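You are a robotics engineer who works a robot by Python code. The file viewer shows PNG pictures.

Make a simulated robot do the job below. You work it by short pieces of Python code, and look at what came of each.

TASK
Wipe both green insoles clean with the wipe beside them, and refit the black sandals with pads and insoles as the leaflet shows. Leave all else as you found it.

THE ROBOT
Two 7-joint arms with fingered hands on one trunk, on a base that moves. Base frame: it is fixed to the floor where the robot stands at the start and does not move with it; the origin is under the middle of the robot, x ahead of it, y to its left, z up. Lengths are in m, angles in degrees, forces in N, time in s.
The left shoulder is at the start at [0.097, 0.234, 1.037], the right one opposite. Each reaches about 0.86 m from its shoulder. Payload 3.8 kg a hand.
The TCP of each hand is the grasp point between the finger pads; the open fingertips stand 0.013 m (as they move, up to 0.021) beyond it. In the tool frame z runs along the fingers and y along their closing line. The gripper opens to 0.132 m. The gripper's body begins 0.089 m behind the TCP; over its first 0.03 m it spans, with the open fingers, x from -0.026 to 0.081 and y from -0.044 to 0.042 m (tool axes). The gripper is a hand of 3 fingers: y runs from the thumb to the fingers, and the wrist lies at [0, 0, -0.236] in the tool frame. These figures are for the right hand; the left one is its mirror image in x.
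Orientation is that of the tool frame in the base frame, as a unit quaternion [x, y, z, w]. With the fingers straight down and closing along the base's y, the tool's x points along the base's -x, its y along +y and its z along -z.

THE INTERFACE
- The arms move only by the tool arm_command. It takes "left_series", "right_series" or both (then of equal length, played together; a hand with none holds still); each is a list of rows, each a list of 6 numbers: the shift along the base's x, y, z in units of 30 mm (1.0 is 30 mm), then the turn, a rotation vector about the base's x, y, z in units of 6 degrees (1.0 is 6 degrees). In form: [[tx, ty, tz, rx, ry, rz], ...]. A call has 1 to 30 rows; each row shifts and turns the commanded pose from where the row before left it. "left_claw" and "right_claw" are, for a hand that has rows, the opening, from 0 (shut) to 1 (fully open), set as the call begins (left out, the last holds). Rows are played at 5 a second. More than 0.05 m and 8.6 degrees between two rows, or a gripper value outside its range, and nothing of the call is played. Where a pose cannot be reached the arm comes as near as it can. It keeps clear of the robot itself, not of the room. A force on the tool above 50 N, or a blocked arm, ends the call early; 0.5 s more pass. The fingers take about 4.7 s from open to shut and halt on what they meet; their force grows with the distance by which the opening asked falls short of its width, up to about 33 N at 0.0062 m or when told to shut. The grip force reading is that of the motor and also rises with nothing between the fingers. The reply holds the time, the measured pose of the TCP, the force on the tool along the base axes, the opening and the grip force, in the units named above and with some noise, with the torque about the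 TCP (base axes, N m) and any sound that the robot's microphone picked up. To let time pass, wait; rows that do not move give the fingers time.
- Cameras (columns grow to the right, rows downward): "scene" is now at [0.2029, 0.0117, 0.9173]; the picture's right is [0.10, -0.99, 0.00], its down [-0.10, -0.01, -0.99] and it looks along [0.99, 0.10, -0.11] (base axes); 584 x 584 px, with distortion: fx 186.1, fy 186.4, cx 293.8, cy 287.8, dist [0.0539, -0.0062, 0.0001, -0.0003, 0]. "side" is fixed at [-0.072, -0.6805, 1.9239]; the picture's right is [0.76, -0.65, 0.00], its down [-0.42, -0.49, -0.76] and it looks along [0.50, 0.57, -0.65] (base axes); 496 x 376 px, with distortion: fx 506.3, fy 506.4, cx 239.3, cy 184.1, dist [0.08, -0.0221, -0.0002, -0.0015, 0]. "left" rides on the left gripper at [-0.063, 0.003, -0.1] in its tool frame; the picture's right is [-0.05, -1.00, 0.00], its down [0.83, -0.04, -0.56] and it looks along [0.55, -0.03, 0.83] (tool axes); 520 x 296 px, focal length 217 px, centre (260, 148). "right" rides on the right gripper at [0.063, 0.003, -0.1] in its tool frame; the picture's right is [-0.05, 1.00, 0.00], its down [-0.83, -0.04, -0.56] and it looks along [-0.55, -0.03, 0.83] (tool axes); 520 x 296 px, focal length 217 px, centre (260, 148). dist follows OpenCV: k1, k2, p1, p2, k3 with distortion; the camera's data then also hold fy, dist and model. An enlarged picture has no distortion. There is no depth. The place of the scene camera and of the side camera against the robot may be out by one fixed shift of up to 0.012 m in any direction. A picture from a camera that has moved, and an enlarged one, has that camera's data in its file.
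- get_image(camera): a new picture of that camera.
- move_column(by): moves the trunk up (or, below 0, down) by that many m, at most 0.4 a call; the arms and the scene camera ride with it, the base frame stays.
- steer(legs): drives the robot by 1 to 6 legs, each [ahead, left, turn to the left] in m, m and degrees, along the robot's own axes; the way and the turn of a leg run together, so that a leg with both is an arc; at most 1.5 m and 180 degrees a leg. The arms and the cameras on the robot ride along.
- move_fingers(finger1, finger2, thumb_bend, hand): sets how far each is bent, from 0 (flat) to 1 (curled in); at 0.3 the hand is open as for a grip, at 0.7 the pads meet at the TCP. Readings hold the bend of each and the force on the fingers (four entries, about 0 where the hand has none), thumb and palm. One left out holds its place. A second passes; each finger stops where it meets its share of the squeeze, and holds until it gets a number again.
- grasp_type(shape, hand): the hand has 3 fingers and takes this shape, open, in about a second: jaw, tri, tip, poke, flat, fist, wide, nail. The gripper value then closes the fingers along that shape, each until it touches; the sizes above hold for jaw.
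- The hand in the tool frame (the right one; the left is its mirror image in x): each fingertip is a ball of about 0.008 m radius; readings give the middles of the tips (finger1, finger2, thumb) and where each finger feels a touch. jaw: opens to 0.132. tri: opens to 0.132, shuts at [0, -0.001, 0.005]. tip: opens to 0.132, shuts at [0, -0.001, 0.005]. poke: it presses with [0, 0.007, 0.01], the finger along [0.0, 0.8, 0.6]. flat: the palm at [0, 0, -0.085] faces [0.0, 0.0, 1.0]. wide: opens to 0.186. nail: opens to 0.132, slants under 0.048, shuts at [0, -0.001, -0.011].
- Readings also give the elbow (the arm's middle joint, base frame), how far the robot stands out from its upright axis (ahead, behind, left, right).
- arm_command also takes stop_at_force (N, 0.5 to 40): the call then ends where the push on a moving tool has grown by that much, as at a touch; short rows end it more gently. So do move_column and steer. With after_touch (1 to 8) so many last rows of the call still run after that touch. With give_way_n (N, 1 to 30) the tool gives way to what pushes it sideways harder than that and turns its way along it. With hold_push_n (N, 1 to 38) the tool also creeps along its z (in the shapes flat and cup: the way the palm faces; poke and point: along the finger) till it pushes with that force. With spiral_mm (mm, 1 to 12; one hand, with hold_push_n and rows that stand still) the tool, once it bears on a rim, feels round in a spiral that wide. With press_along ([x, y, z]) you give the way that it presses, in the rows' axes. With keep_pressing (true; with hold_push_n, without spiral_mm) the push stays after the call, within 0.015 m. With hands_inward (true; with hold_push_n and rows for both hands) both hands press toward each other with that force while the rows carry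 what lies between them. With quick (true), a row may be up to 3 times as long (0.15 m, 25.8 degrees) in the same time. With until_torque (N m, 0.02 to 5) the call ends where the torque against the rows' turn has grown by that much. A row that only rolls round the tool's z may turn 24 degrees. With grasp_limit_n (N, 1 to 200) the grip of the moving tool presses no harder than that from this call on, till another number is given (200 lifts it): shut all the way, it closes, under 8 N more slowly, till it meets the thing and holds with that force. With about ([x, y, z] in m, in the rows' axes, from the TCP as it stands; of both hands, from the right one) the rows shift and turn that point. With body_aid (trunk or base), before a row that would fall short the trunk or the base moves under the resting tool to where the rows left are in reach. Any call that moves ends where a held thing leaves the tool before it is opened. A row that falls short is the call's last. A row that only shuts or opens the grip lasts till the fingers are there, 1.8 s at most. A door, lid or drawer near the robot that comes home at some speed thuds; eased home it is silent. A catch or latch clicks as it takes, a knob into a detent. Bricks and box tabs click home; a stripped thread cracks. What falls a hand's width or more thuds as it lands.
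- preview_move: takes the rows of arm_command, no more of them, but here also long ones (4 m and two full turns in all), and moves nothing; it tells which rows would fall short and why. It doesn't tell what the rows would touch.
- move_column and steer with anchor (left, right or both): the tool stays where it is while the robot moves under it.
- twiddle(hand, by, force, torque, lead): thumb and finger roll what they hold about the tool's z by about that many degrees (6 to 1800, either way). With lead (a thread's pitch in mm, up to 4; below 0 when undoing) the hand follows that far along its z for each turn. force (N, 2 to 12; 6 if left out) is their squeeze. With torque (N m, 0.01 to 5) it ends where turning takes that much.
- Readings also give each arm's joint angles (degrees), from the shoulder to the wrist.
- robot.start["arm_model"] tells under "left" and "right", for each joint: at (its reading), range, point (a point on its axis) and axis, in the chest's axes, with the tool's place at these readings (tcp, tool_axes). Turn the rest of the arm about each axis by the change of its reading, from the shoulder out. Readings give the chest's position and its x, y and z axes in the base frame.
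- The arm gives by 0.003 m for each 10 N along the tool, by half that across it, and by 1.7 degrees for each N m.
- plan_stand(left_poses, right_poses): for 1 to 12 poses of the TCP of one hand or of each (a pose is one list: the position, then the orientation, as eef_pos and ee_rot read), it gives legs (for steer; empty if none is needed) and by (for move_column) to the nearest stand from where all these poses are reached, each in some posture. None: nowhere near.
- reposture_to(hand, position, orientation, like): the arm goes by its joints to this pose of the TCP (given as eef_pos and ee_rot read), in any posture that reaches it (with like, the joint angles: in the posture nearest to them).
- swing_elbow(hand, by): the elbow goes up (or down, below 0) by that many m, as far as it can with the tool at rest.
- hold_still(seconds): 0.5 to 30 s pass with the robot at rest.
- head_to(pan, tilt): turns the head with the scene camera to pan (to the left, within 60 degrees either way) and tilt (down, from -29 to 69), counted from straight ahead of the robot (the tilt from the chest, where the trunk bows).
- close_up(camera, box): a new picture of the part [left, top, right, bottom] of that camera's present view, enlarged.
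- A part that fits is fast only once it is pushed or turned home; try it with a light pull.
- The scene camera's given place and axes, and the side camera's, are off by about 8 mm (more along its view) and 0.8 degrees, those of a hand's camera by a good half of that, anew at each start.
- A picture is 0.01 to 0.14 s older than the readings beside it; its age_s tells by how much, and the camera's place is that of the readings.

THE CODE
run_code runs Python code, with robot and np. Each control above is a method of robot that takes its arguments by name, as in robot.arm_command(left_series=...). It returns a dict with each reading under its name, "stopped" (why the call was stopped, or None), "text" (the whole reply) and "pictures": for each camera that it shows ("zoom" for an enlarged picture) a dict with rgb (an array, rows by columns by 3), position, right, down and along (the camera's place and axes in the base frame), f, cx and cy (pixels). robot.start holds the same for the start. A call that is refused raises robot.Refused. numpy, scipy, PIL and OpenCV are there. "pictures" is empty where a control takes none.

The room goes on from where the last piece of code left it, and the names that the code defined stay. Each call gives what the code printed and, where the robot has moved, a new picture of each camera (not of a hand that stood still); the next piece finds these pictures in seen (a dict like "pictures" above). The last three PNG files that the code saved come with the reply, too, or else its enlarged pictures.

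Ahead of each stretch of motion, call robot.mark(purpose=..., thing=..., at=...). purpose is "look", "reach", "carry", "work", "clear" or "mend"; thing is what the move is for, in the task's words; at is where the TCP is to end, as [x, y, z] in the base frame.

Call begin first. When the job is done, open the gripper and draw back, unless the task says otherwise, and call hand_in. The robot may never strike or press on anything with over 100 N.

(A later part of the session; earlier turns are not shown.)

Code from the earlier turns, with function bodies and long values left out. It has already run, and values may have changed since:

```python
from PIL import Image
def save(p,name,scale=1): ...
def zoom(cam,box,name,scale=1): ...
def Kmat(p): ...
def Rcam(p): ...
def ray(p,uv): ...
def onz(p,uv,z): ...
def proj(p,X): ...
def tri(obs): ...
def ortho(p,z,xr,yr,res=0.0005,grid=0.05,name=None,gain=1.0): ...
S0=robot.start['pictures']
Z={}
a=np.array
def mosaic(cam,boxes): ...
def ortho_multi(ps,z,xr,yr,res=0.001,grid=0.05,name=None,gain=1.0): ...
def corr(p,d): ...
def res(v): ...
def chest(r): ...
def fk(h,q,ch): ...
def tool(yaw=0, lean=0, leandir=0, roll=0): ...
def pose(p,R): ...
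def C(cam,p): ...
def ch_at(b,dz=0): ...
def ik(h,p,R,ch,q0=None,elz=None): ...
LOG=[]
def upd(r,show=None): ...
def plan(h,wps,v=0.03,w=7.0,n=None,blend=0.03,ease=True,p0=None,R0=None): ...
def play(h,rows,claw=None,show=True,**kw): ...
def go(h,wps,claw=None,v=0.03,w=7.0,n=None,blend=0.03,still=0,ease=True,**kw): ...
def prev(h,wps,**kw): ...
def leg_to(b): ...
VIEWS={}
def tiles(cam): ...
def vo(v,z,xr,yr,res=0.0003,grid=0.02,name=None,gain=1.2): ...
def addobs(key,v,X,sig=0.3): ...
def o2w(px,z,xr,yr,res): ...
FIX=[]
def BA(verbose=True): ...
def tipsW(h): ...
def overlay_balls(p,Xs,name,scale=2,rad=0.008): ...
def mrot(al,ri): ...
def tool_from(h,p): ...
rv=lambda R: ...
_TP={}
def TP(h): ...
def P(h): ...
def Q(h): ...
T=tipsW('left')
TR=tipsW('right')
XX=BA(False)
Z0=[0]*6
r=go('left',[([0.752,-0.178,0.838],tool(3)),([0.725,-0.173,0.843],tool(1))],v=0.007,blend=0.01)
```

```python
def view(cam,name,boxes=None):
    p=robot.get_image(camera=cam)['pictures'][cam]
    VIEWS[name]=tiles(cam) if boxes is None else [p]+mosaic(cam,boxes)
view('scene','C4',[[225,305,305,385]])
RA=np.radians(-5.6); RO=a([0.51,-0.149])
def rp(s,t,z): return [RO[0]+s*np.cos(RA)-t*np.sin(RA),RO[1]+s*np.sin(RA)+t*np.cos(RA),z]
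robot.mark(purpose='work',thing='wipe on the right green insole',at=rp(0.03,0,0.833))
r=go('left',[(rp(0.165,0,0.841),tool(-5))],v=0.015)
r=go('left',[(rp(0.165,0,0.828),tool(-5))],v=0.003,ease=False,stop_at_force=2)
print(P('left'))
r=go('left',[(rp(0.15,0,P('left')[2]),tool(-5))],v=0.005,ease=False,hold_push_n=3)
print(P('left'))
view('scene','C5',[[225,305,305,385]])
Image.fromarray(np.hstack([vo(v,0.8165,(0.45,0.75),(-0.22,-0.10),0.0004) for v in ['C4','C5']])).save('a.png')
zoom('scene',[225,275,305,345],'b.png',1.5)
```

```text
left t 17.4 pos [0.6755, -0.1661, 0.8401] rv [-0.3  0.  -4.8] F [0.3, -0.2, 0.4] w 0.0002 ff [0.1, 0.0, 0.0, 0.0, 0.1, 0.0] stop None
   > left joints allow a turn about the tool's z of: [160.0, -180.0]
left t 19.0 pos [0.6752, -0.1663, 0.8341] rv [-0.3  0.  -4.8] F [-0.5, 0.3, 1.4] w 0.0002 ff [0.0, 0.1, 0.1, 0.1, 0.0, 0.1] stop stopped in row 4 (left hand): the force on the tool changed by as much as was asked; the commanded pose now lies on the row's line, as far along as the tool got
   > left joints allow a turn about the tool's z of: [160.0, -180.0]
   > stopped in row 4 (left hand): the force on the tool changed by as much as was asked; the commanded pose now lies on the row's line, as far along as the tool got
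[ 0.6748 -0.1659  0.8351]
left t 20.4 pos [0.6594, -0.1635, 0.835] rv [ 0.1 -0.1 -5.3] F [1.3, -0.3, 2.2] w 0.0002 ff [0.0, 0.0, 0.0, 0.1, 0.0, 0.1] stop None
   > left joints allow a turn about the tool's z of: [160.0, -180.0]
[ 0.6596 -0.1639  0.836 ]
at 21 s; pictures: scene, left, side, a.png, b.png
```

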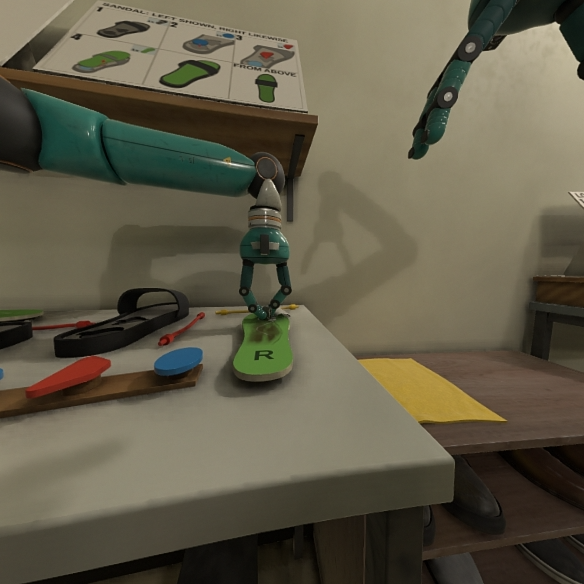

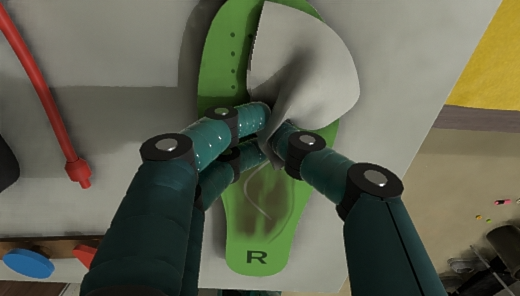

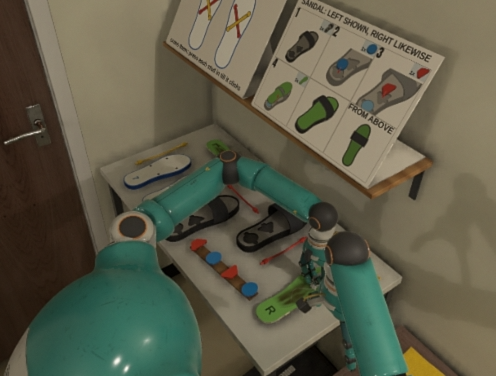

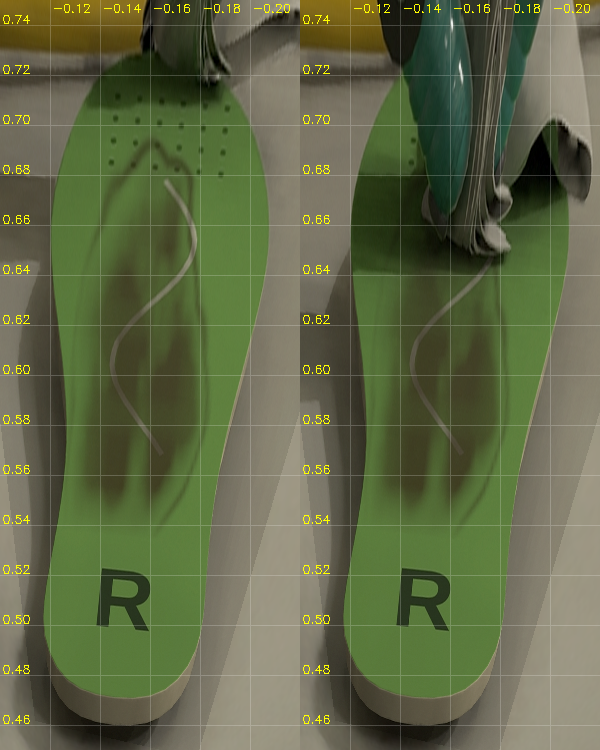

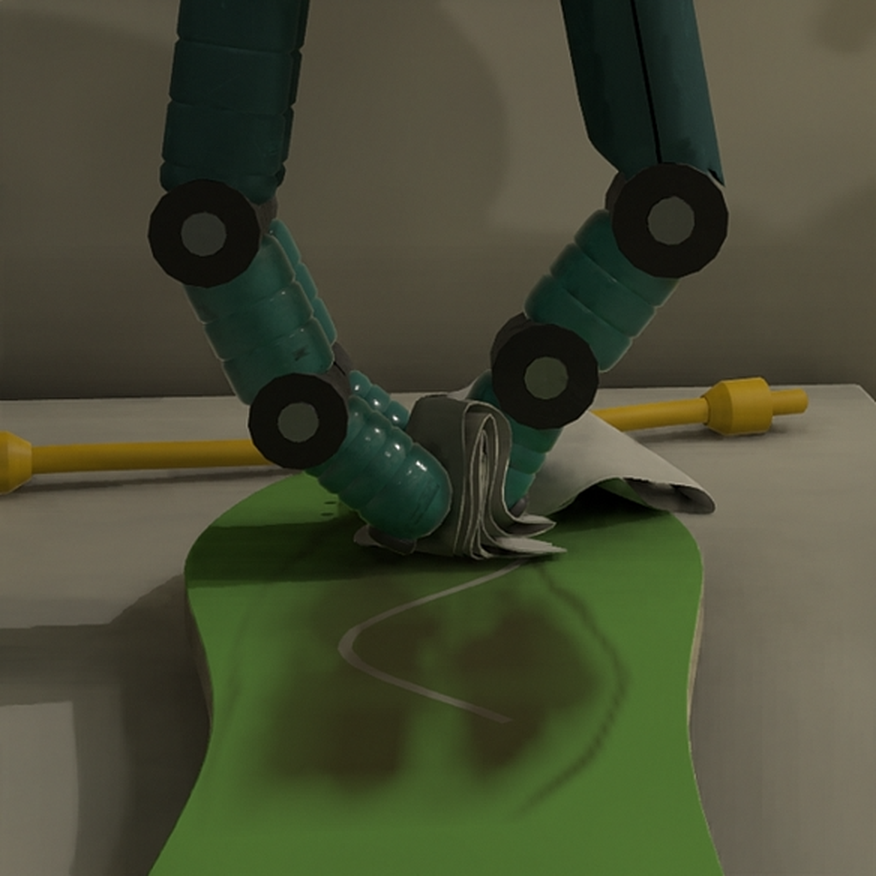

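```python
z=P('left')[2]
r=go('left',[(rp(0.025,0,z),tool(-5))],v=0.012,hold_push_n=3)
print(P('left'))
view('side','S5',[[250,260,335,325]]); view('left','L5'); view('right','R5',[[380,0,500,68],[360,50,480,118]])
Image.fromarray(np.hstack([vo(v,0.8165,(0.45,0.75),(-0.22,-0.10),0.0004) for v in ['R0','S5','R5','L5']])).save('a.png')
zoom('scene',[220,290,310,385],'b.png',1.5)
```

```text
left t 23.7 pos [0.5359, -0.1498, 0.834] rv [ 0.2  0.1 -5.2] F [0.0, -0.8, 3.6] w 0.0002 ff [0.0, 0.1, 0.1, 0.0, 0.0, 0.1] stop None
   > left joints allow a turn about the tool's z of: [180.0, -160.0]
[ 0.5358 -0.1512  0.8353]
at 24 s; pictures: scene, left, side, a.png, b.png
```

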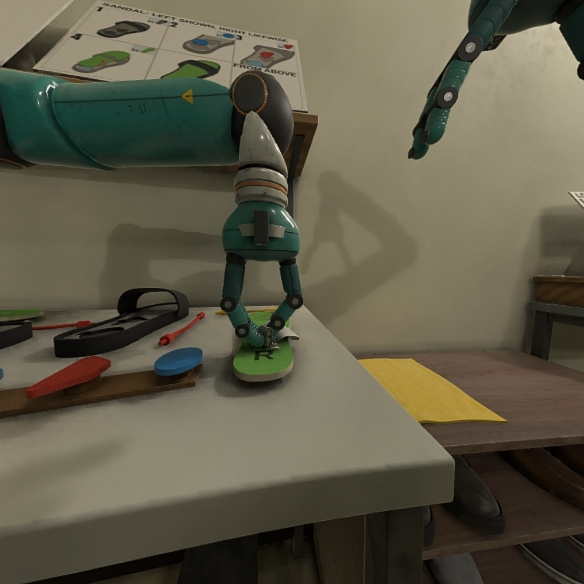

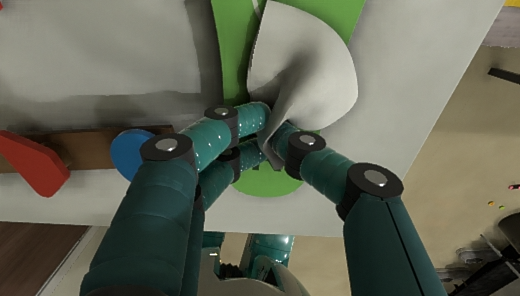

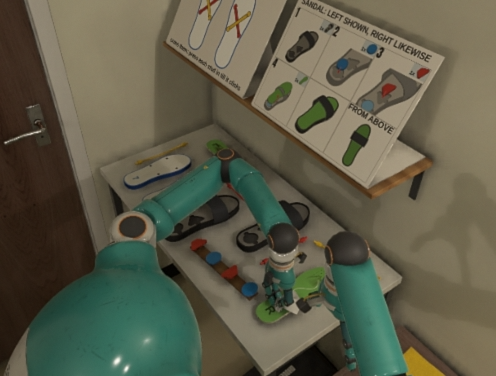

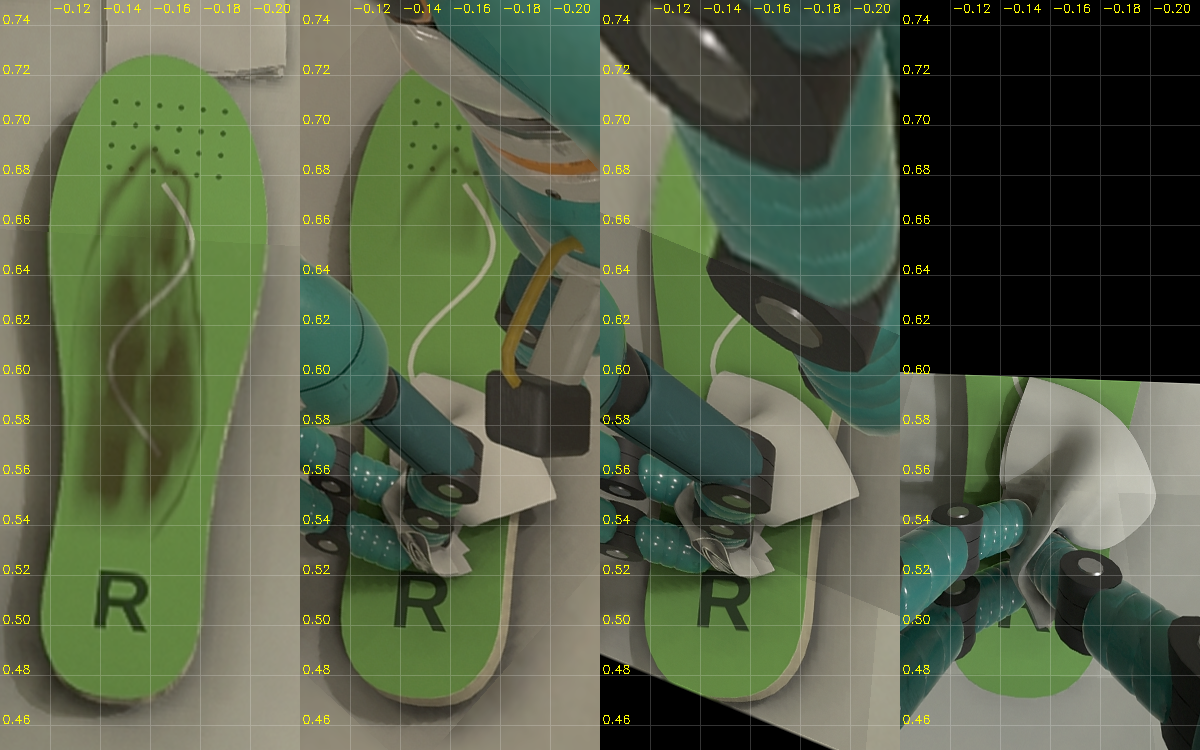

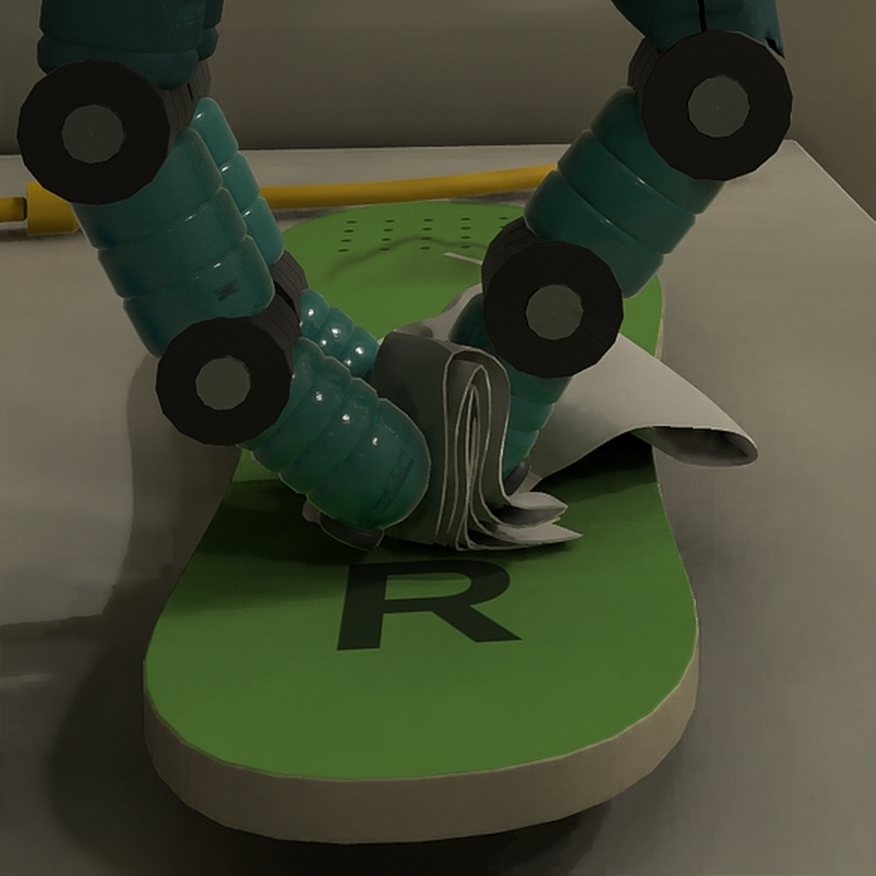

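```python
z=P('left')[2]
r=go('left',[(rp(0.175,0.002,z),tool(-5))],v=0.014,hold_push_n=3)
print(P('left'))
view('scene','C6',[[225,305,305,385]]); view('left','L6')
Image.fromarray(np.hstack([vo(v,0.8165,(0.45,0.75),(-0.22,-0.10),0.0004) for v in ['R0','C6','L6']])).save('a.png')
zoom('scene',[0,290,70,345],'b.png',1.5)
```

```text
left t 26.8 pos [0.6823, -0.1626, 0.8329] rv [ 0.2  0.3 -5.3] F [-1.2, -0.1, 3.2] w 0.0002 ff [0.0, 0.0, 0.1, 0.2, 0.0, 0.1] stop None
   > left joints allow a turn about the tool's z of: [150.0, -180.0]
[ 0.6831 -0.1638  0.8348]
at 27 s; pictures: scene, left, side, a.png, b.png
```

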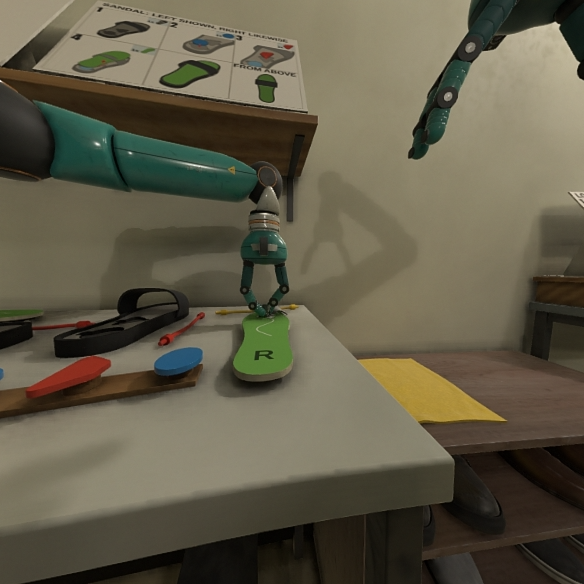

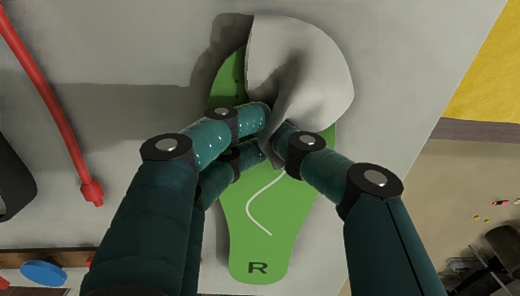

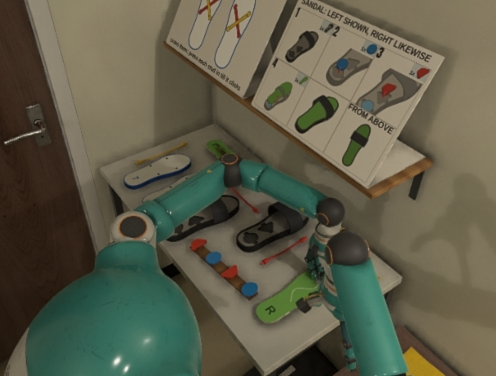

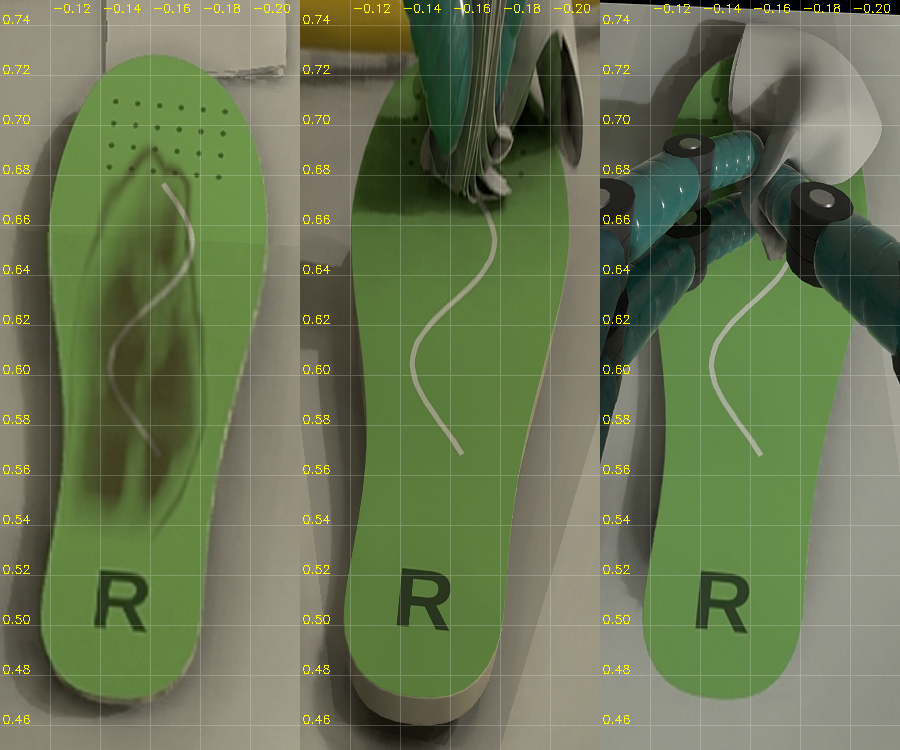

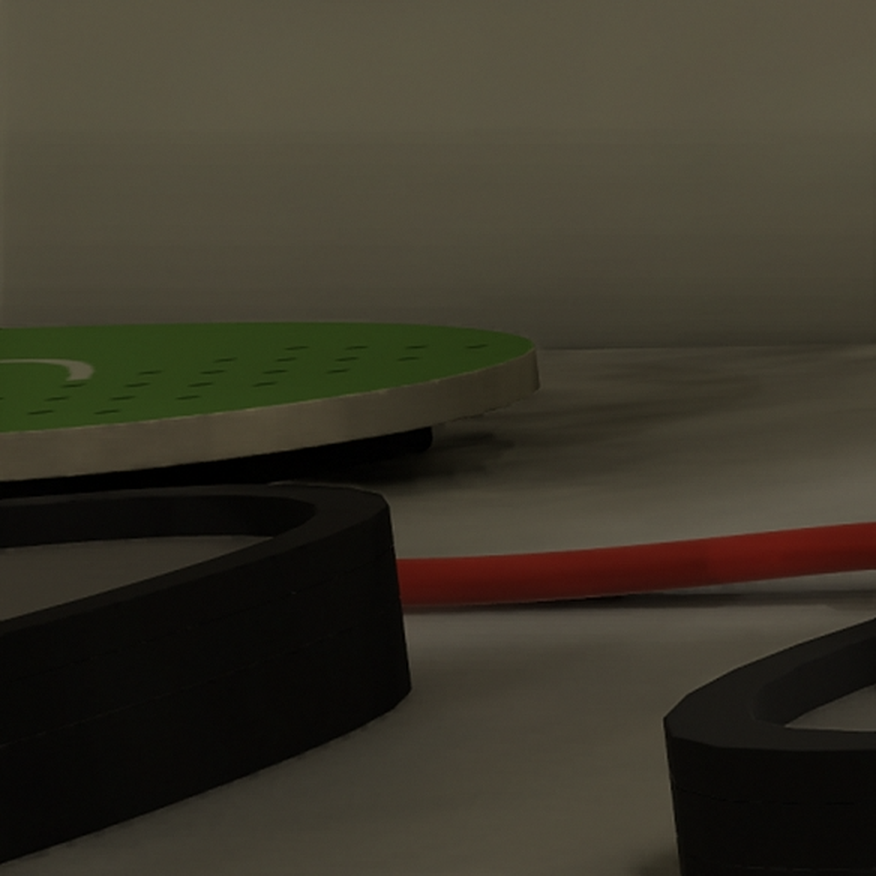

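```python
z=P('left')[2]
r=go('left',[(rp(0.183,-0.002,z),None),(rp(0.10,-0.003,z),None)],v=0.012,hold_push_n=3,blend=0.002)
print(P('left'))
view('side','S7',[[280,255,340,300]]); view('right','R7',[[360,70,480,138]])
Image.fromarray(np.hstack([vo(v,0.8165,(0.6,0.75),(-0.22,-0.10),0.0003) for v in ['R0','S7','R7']])).save('a.png')
vo('S0',0.8165,(0.74,0.96),(0.24,0.62),0.0004,0.02,'b.png')
vo('S2',0.822,(0.42,0.9),(-0.1,0.36),0.0005,0.02,'c.png',gain=1.7)
```

```text
left t 29.2 pos [0.6091, -0.1618, 0.8333] rv [ 0.1  0.  -5.2] F [0.2, -0.1, 2.4] w 0.0002 ff [0.1, 0.0, 0.0, 0.1, 0.2, 0.0] stop None
   > left joints allow a turn about the tool's z of: [170.0, -170.0]
[ 0.6112 -0.1628  0.8338]
at 29 s; pictures: scene, left, side, a.png, b.png, c.png
```

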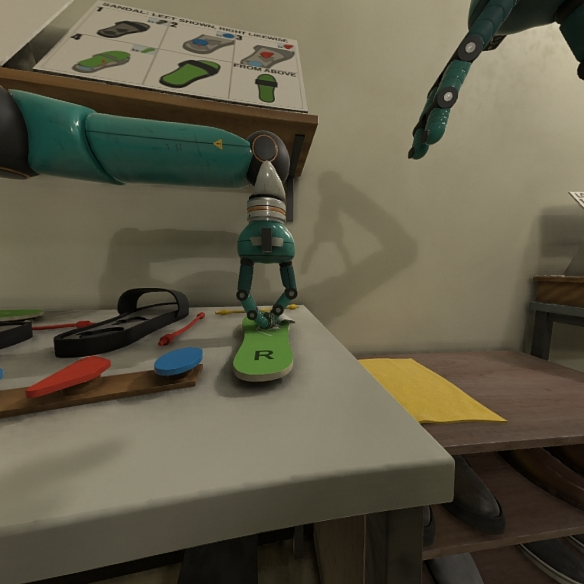

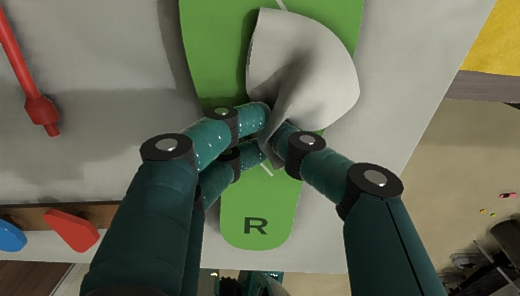

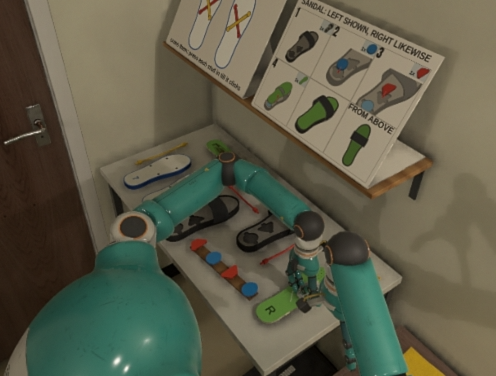

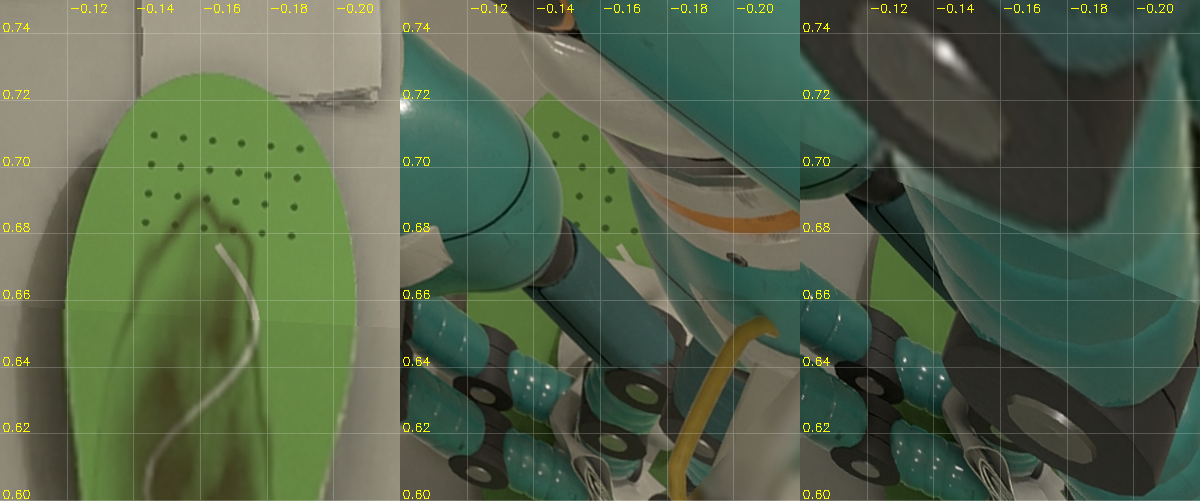

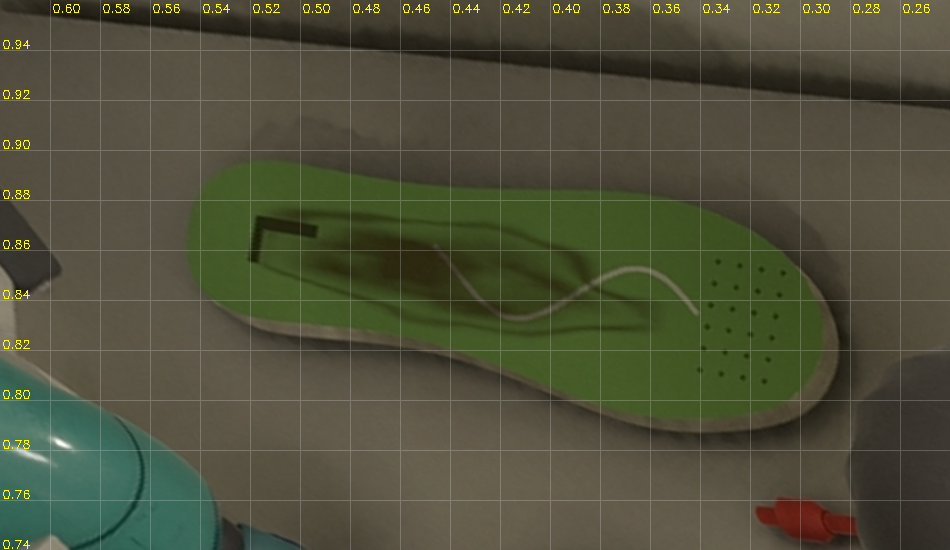

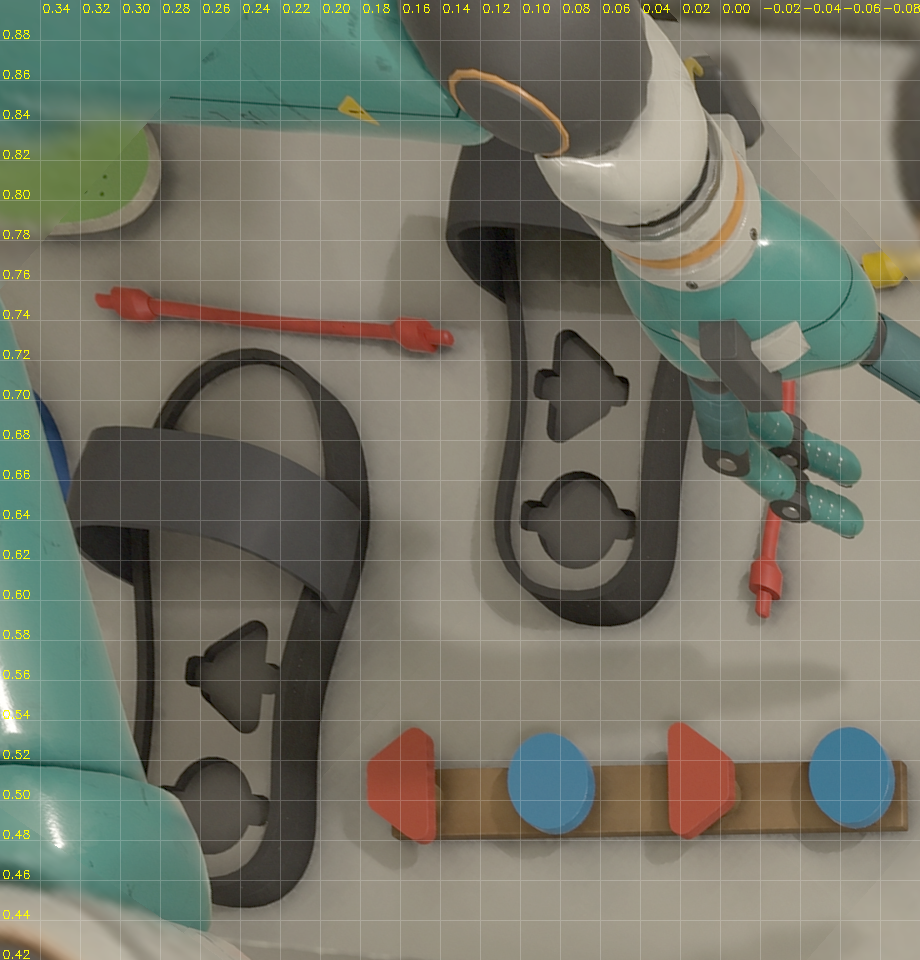

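```python
pd=zoom('side',[0,60,240,330],'a.png',2)
save(VIEWS['L0'][0],'b.png',2)
sdc=C('side',S0['side']); l1=C('left',VIEWS['L1'][0]); sc=C('scene',S0['scene'])
print('door bottom (L1)',onz(l1,a([145,235])/2,0.0),onz(l1,a([165,15])/2,0.0))
print('corner',tri([(C('scene',Z['c_shelf']),a([217,700])/2),(sdc,a([216,112]))]))
```

```text
door bottom (L1) [-0.3838  0.8204  0.    ] [0.1856 0.7712 0.    ]
corner (array([1.0151, 0.6989, 0.8094]), array([0.0054, 0.0054]))
at 29 s; pictures: a.png, b.png
```

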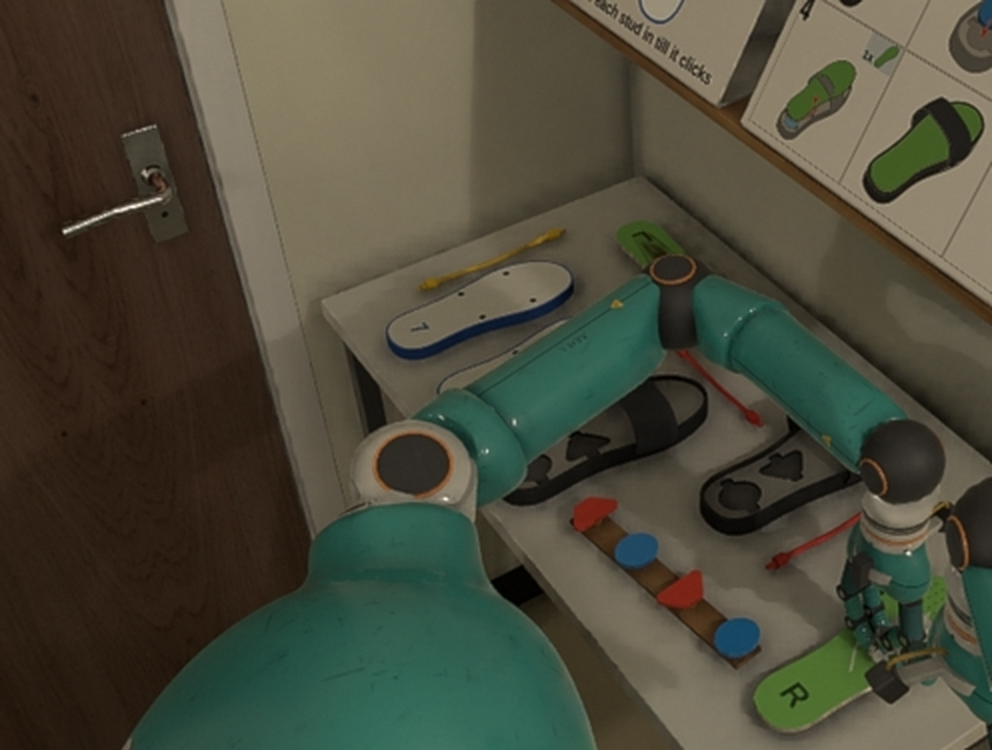

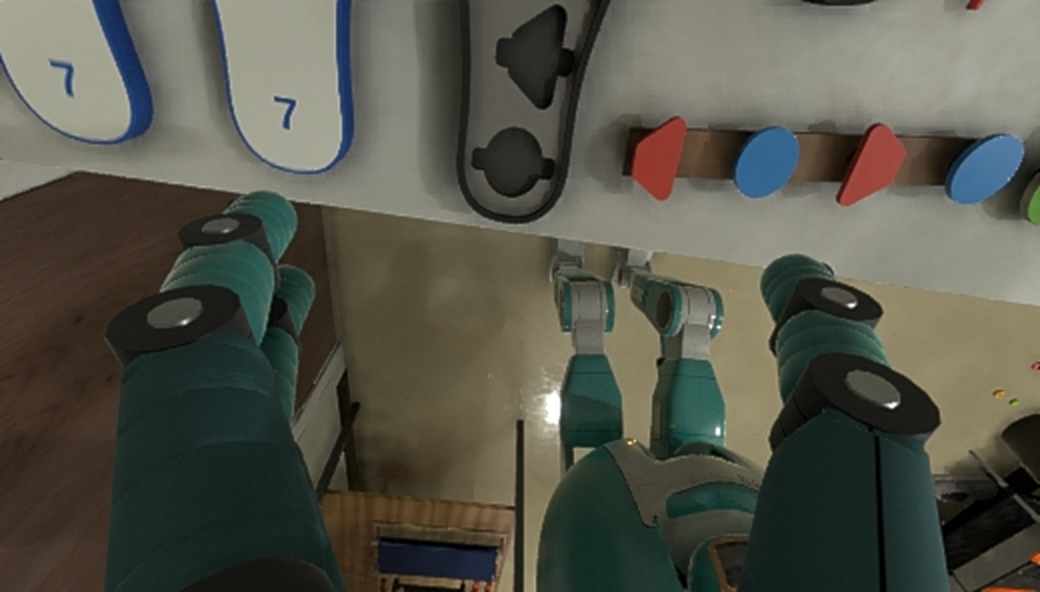

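```python
LA=np.radians(-99.5); LO=a([0.862,0.507])
def lp(s,t,z): return [LO[0]+s*np.cos(LA)-t*np.sin(LA),LO[1]+s*np.sin(LA)+t*np.cos(LA),z]
robot.mark(purpose='carry',thing='wipe to the left green insole',at=lp(0.165,0,0.836))
r=go('left',[([0.608,-0.16,0.86],tool(-3)),([0.59,-0.08,0.92],tool(25))],v=0.025)
view('left','L8'); view('scene','C8',[[225,305,305,385],[40,280,200,370]])
b2=(0.16,0.165,-18)
r=upd(robot.steer(legs=[leg_to(b2)]),'both'); print(r['robot x, y, heading'],r['left_elbow'])
view('left','L9'); view('right','R9')
Image.fromarray(np.hstack([vo(v,0.8165,(0.45,0.75),(-0.22,-0.10),0.0004) for v in ['R0','C8','R9']])).save('a.png')
zoom('scene',[40,180,360,420],'b.png',1.7)
```

```text
left t 31.2 pos [0.5883, -0.0783, 0.9198] rv [-0.3  0.  25.1] F [-0.1, -0.3, -0.5] w 0.0002 ff [0.1, 0.1, 0.0, 0.0, 0.0, 0.0] stop None
   > left joints allow a turn about the tool's z of: [200.0, -140.0]
left t 36.5 pos [0.6243, 0.1761, 0.9201] rv [-0.2  0.  26.5] F [0.5, 0.8, -0.8] w 0.0002 ff [0.0, 0.0, 0.0, 0.0, 0.1, 0.1] stop None
right t 36.5 pos [0.4916, -0.1234, 1.0413] rv [  0.    0.1 -17.9] F [0.4, -0.1, 0.2] w 0.132 ff [0.0, 0.1, 0.0, 0.0, 0.0, 0.0] stop None
[0.1611, 0.162, -18.1] [0.617, 0.4722, 1.1082]
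at 38 s; pictures: scene, right, left, side, a.png, b.png
```

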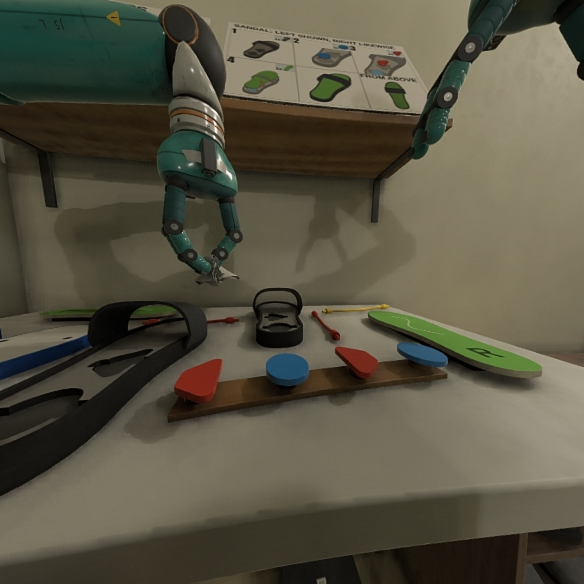

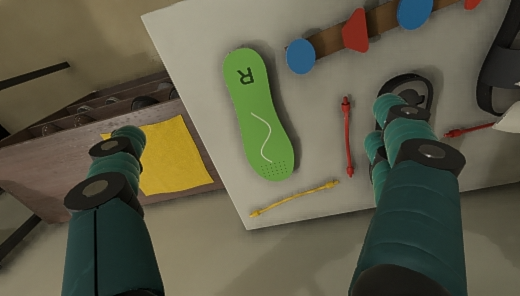

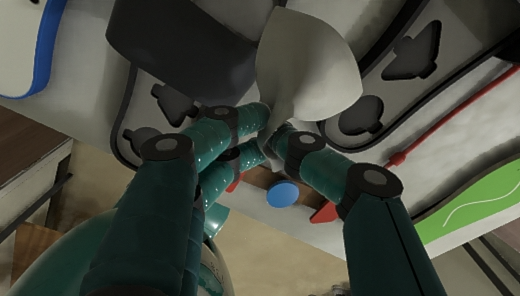

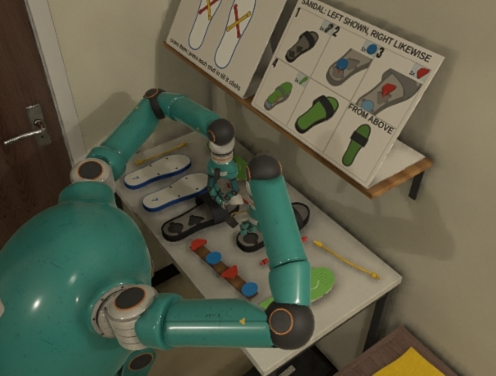

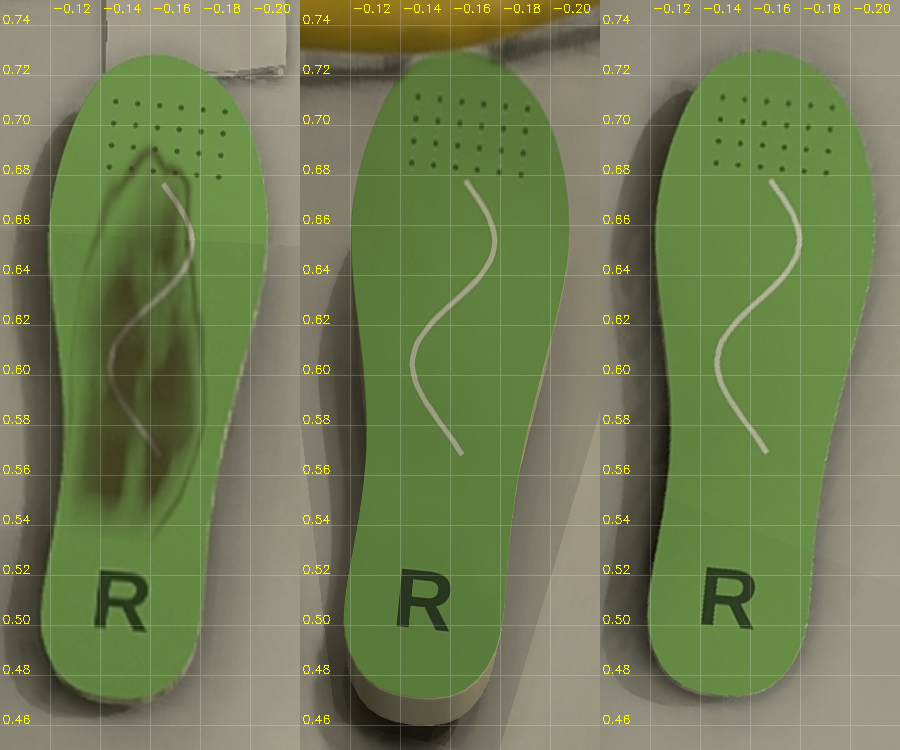

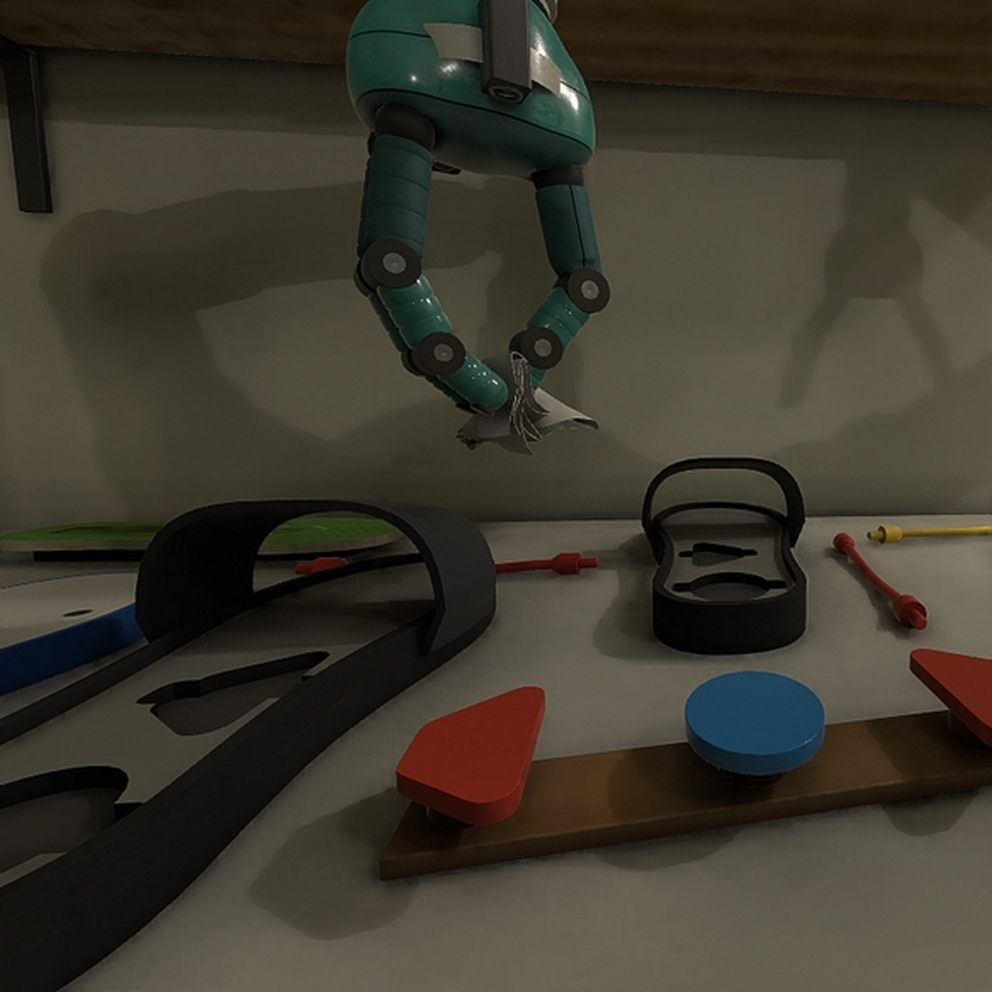

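```python
view('scene','C9',[[0,290,150,440],[100,290,250,440],[240,280,320,360],[240,330,330,420],[320,320,400,400],[380,310,470,400],[460,320,550,410]])
wp=[([0.67,0.33,0.912],tool(58)),([0.725,0.36,0.866],tool(70)),(lp(0.178,0,0.845),tool(80.5))]
prev('left',wp)
r=go('left',wp,blend=0.04); print(r['left_elbow'],r['left_joint angles'])
view('left','L10')
robot.mark(purpose='work',thing='wipe on the left green insole',at=lp(0.008,0,0.834))
r=go('left',[(lp(0.178,0,0.828),tool(80.5))],v=0.003,ease=False,stop_at_force=2)
print(P('left'))
view('side','S10',[[195,130,265,190]])
Image.fromarray(np.vstack([vo(v,0.8165,(0.76,0.92),(0.26,0.58),0.0004) for v in ['S10','L10']])).save('a.png')
```

```text
every row is in reach
left fingertips at the last pose, as now bent (base frame): [[0.828, 0.344, 0.84], [0.825, 0.321, 0.841], [0.84, 0.33, 0.842]]
left t 41.1 pos [0.8338, 0.3302, 0.8467] rv [ 0.4  0.  80.5] F [0.3, -0.2, 0.0] w 0.0002 ff [0.1, 0.1, 0.0, 0.0, 0.1, 0.0] stop None
   > left joints allow a turn about the tool's z of: [200.0, -130.0]
[0.6029, 0.5146, 1.0711] [109.1, 78.7, -72.2, 79.6, -83.1, 91.4, 34.9]
left t 44.7 pos [0.8327, 0.3314, 0.8353] rv [ 0.   0.1 80.5] F [0.5, 0.3, 0.7] w 0.0002 ff [0.0, 0.0, 0.0, 0.1, 0.0, 0.0] stop stopped in row 6 (left hand): the force on the tool changed by as much as was asked; the commanded pose now lies on the row's line, as far along as the tool got
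   > left joints allow a turn about the tool's z of: [200.0, -130.0]
   > stopped in row 6 (left hand): the force on the tool changed by as much as was asked; the commanded pose now lies on the row's line, as far along as the tool got
[0.8324 0.3317 0.8354]
at 45 s; pictures: scene, left, side, a.png
```

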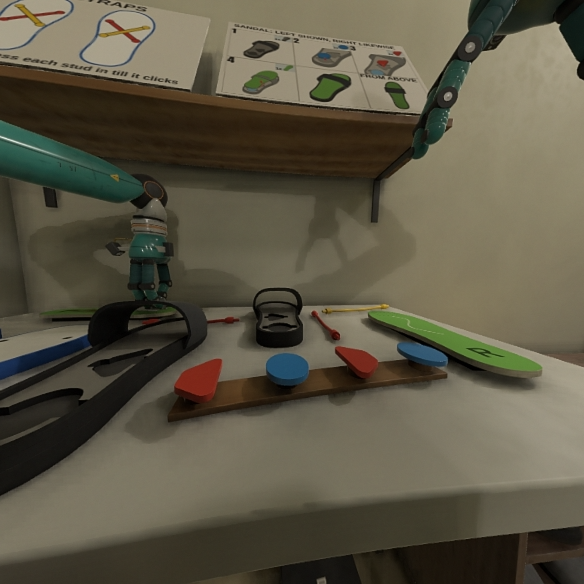

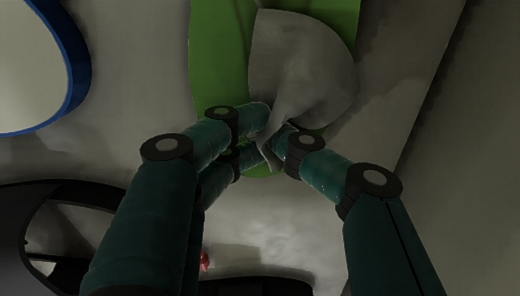

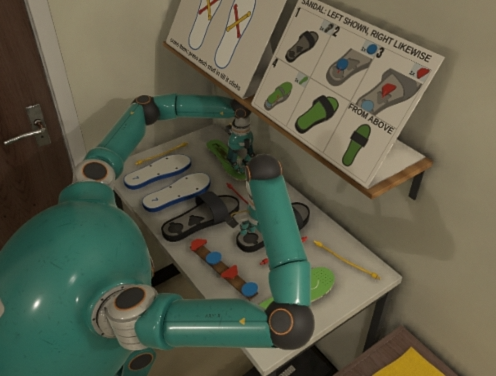

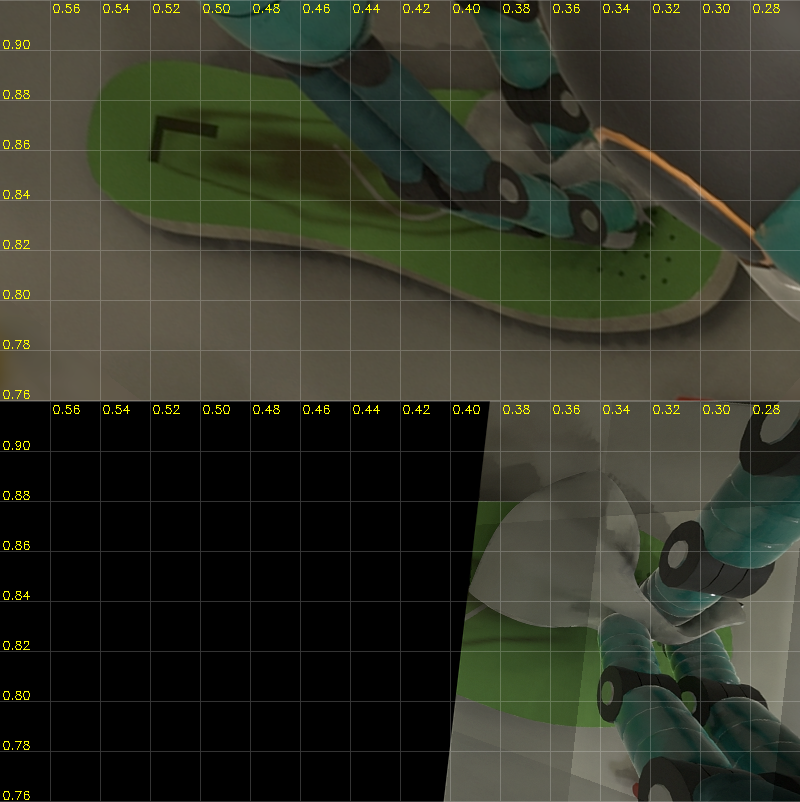

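```python
print('riser corner',onz(C('scene',Z['c_L']),a([371,405])/1.7,0.80))
z=P('left')[2]
prev('left',[(lp(0.005,-0.002,z),tool(80.5))])
r=go('left',[(lp(0.008,-0.002,z),tool(80.5))],v=0.014,hold_push_n=3)
print(P('left')); view('left','L11')
z=P('left')[2]
r=go('left',[(lp(0.035,-0.004,z),None),(lp(0.006,0.001,z),None),(lp(0.175,-0.002,z),None)],v=0.012,hold_push_n=3,blend=0.001)
print(P('left'))
view('side','S11',[[195,130,265,190]])
Image.fromarray(np.vstack([vo(v,0.8165,(0.76,0.92),(0.26,0.58),0.0004,gain=1.6) for v in ['S11','L11']])).save('a.png')
```

```text
riser corner [0.8541 0.5301 0.8   ]
every row is in reach
left fingertips at the last pose, as now bent (base frame): [[0.855, 0.516, 0.829], [0.852, 0.493, 0.83], [0.867, 0.502, 0.831]]
left t 48.5 pos [0.8589, 0.4997, 0.8326] rv [-0.1  0.2 80.4] F [0.0, -1.4, 2.8] w 0.0002 ff [0.1, 0.0, 0.0, 0.1, 0.0, 0.0] stop None
   > left joints allow a turn about the tool's z of: [180.0, -160.0]
[0.8577 0.4985 0.8348]
left t 53.4 pos [0.8316, 0.3363, 0.8345] rv [ 0.   0.  80.7] F [1.1, 0.9, 2.3] w 0.0002 ff [0.0, 0.0, 0.1, 0.0, 0.0, 0.0] stop None
   > left joints allow a turn about the tool's z of: [200.0, -130.0]
[0.8323 0.3358 0.8333]
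at 53 s; pictures: scene, left, side, a.png
```

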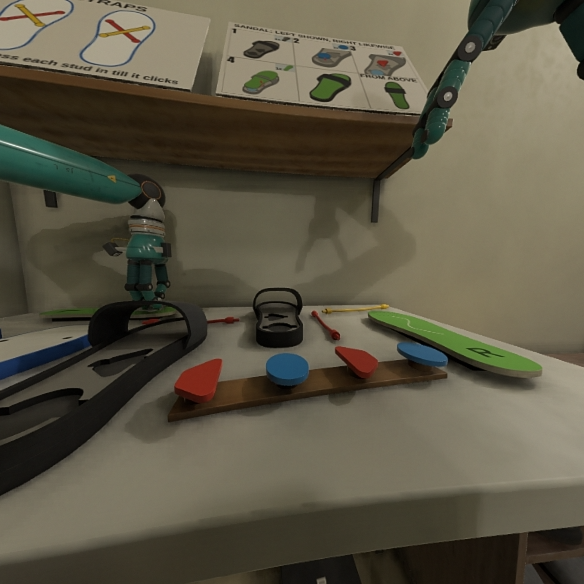

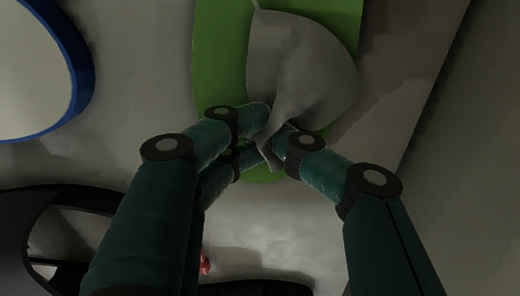

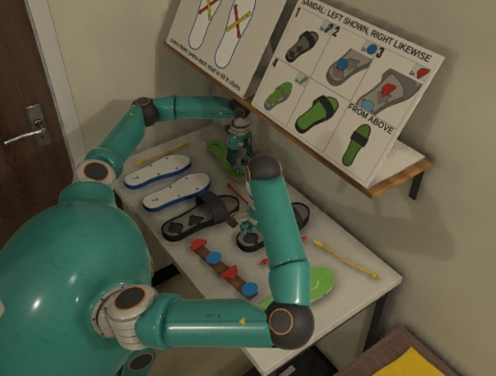

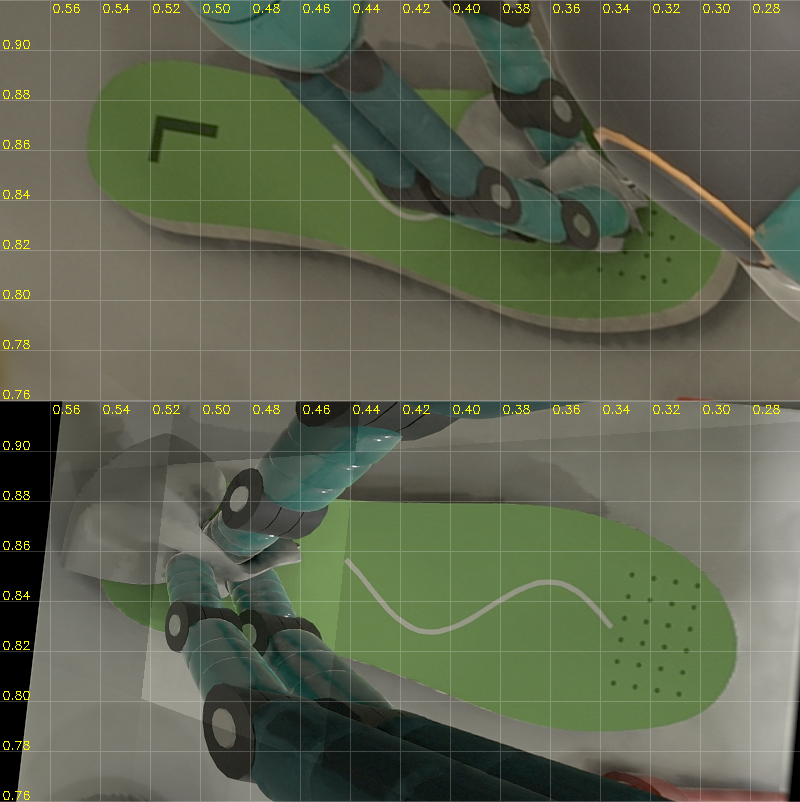

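```python
wp=[([0.828,0.333,0.853],tool(78)),([0.76,0.28,0.878],tool(55,14,-51)),([0.70,0.08,0.903],tool(25,27,-51)),([0.748,-0.16,0.875],tool(3,29,-51)),([0.76,-0.177,0.836],tool(3,29,-51))]
prev('left',wp)
robot.mark(purpose='carry',thing='wipe back to its place',at=[0.76,-0.177,0.83])
r=go('left',wp,blend=0.04); print(r['left_elbow'],r['left_joint angles'],P('left'))
view('side','S12',[[195,130,265,190]])
vo('S12',0.8165,(0.76,0.92),(0.26,0.58),0.0004,0.02,'a.png',gain=1.6)
zoom('scene',[315,260,405,335],'b.png',1.5)
zoom('right',[235,150,365,230],'c.png',2)
```

```text
every row is in reach
left fingertips at the last pose, as now bent (base frame): [[0.772, -0.171, 0.831], [0.749, -0.174, 0.826], [0.76, -0.184, 0.835]]
left t 58.7 pos [0.7574, -0.176, 0.8353] rv [-23.5 -17.7   2.8] F [-0.6, 1.1, 0.6] w 0.0002 ff [0.0, 0.0, 0.0, 0.0, 0.0, 0.0] stop None
   > left joints allow a turn about the tool's z of: [170.0, -180.0]
[0.6065, 0.2046, 1.035] [119.2, 20.5, -71.4, 57.5, -108.2, 66.8, -3.9] [ 0.7578 -0.177   0.8347]
at 60 s; pictures: scene, left, side, a.png, b.png, c.png
```

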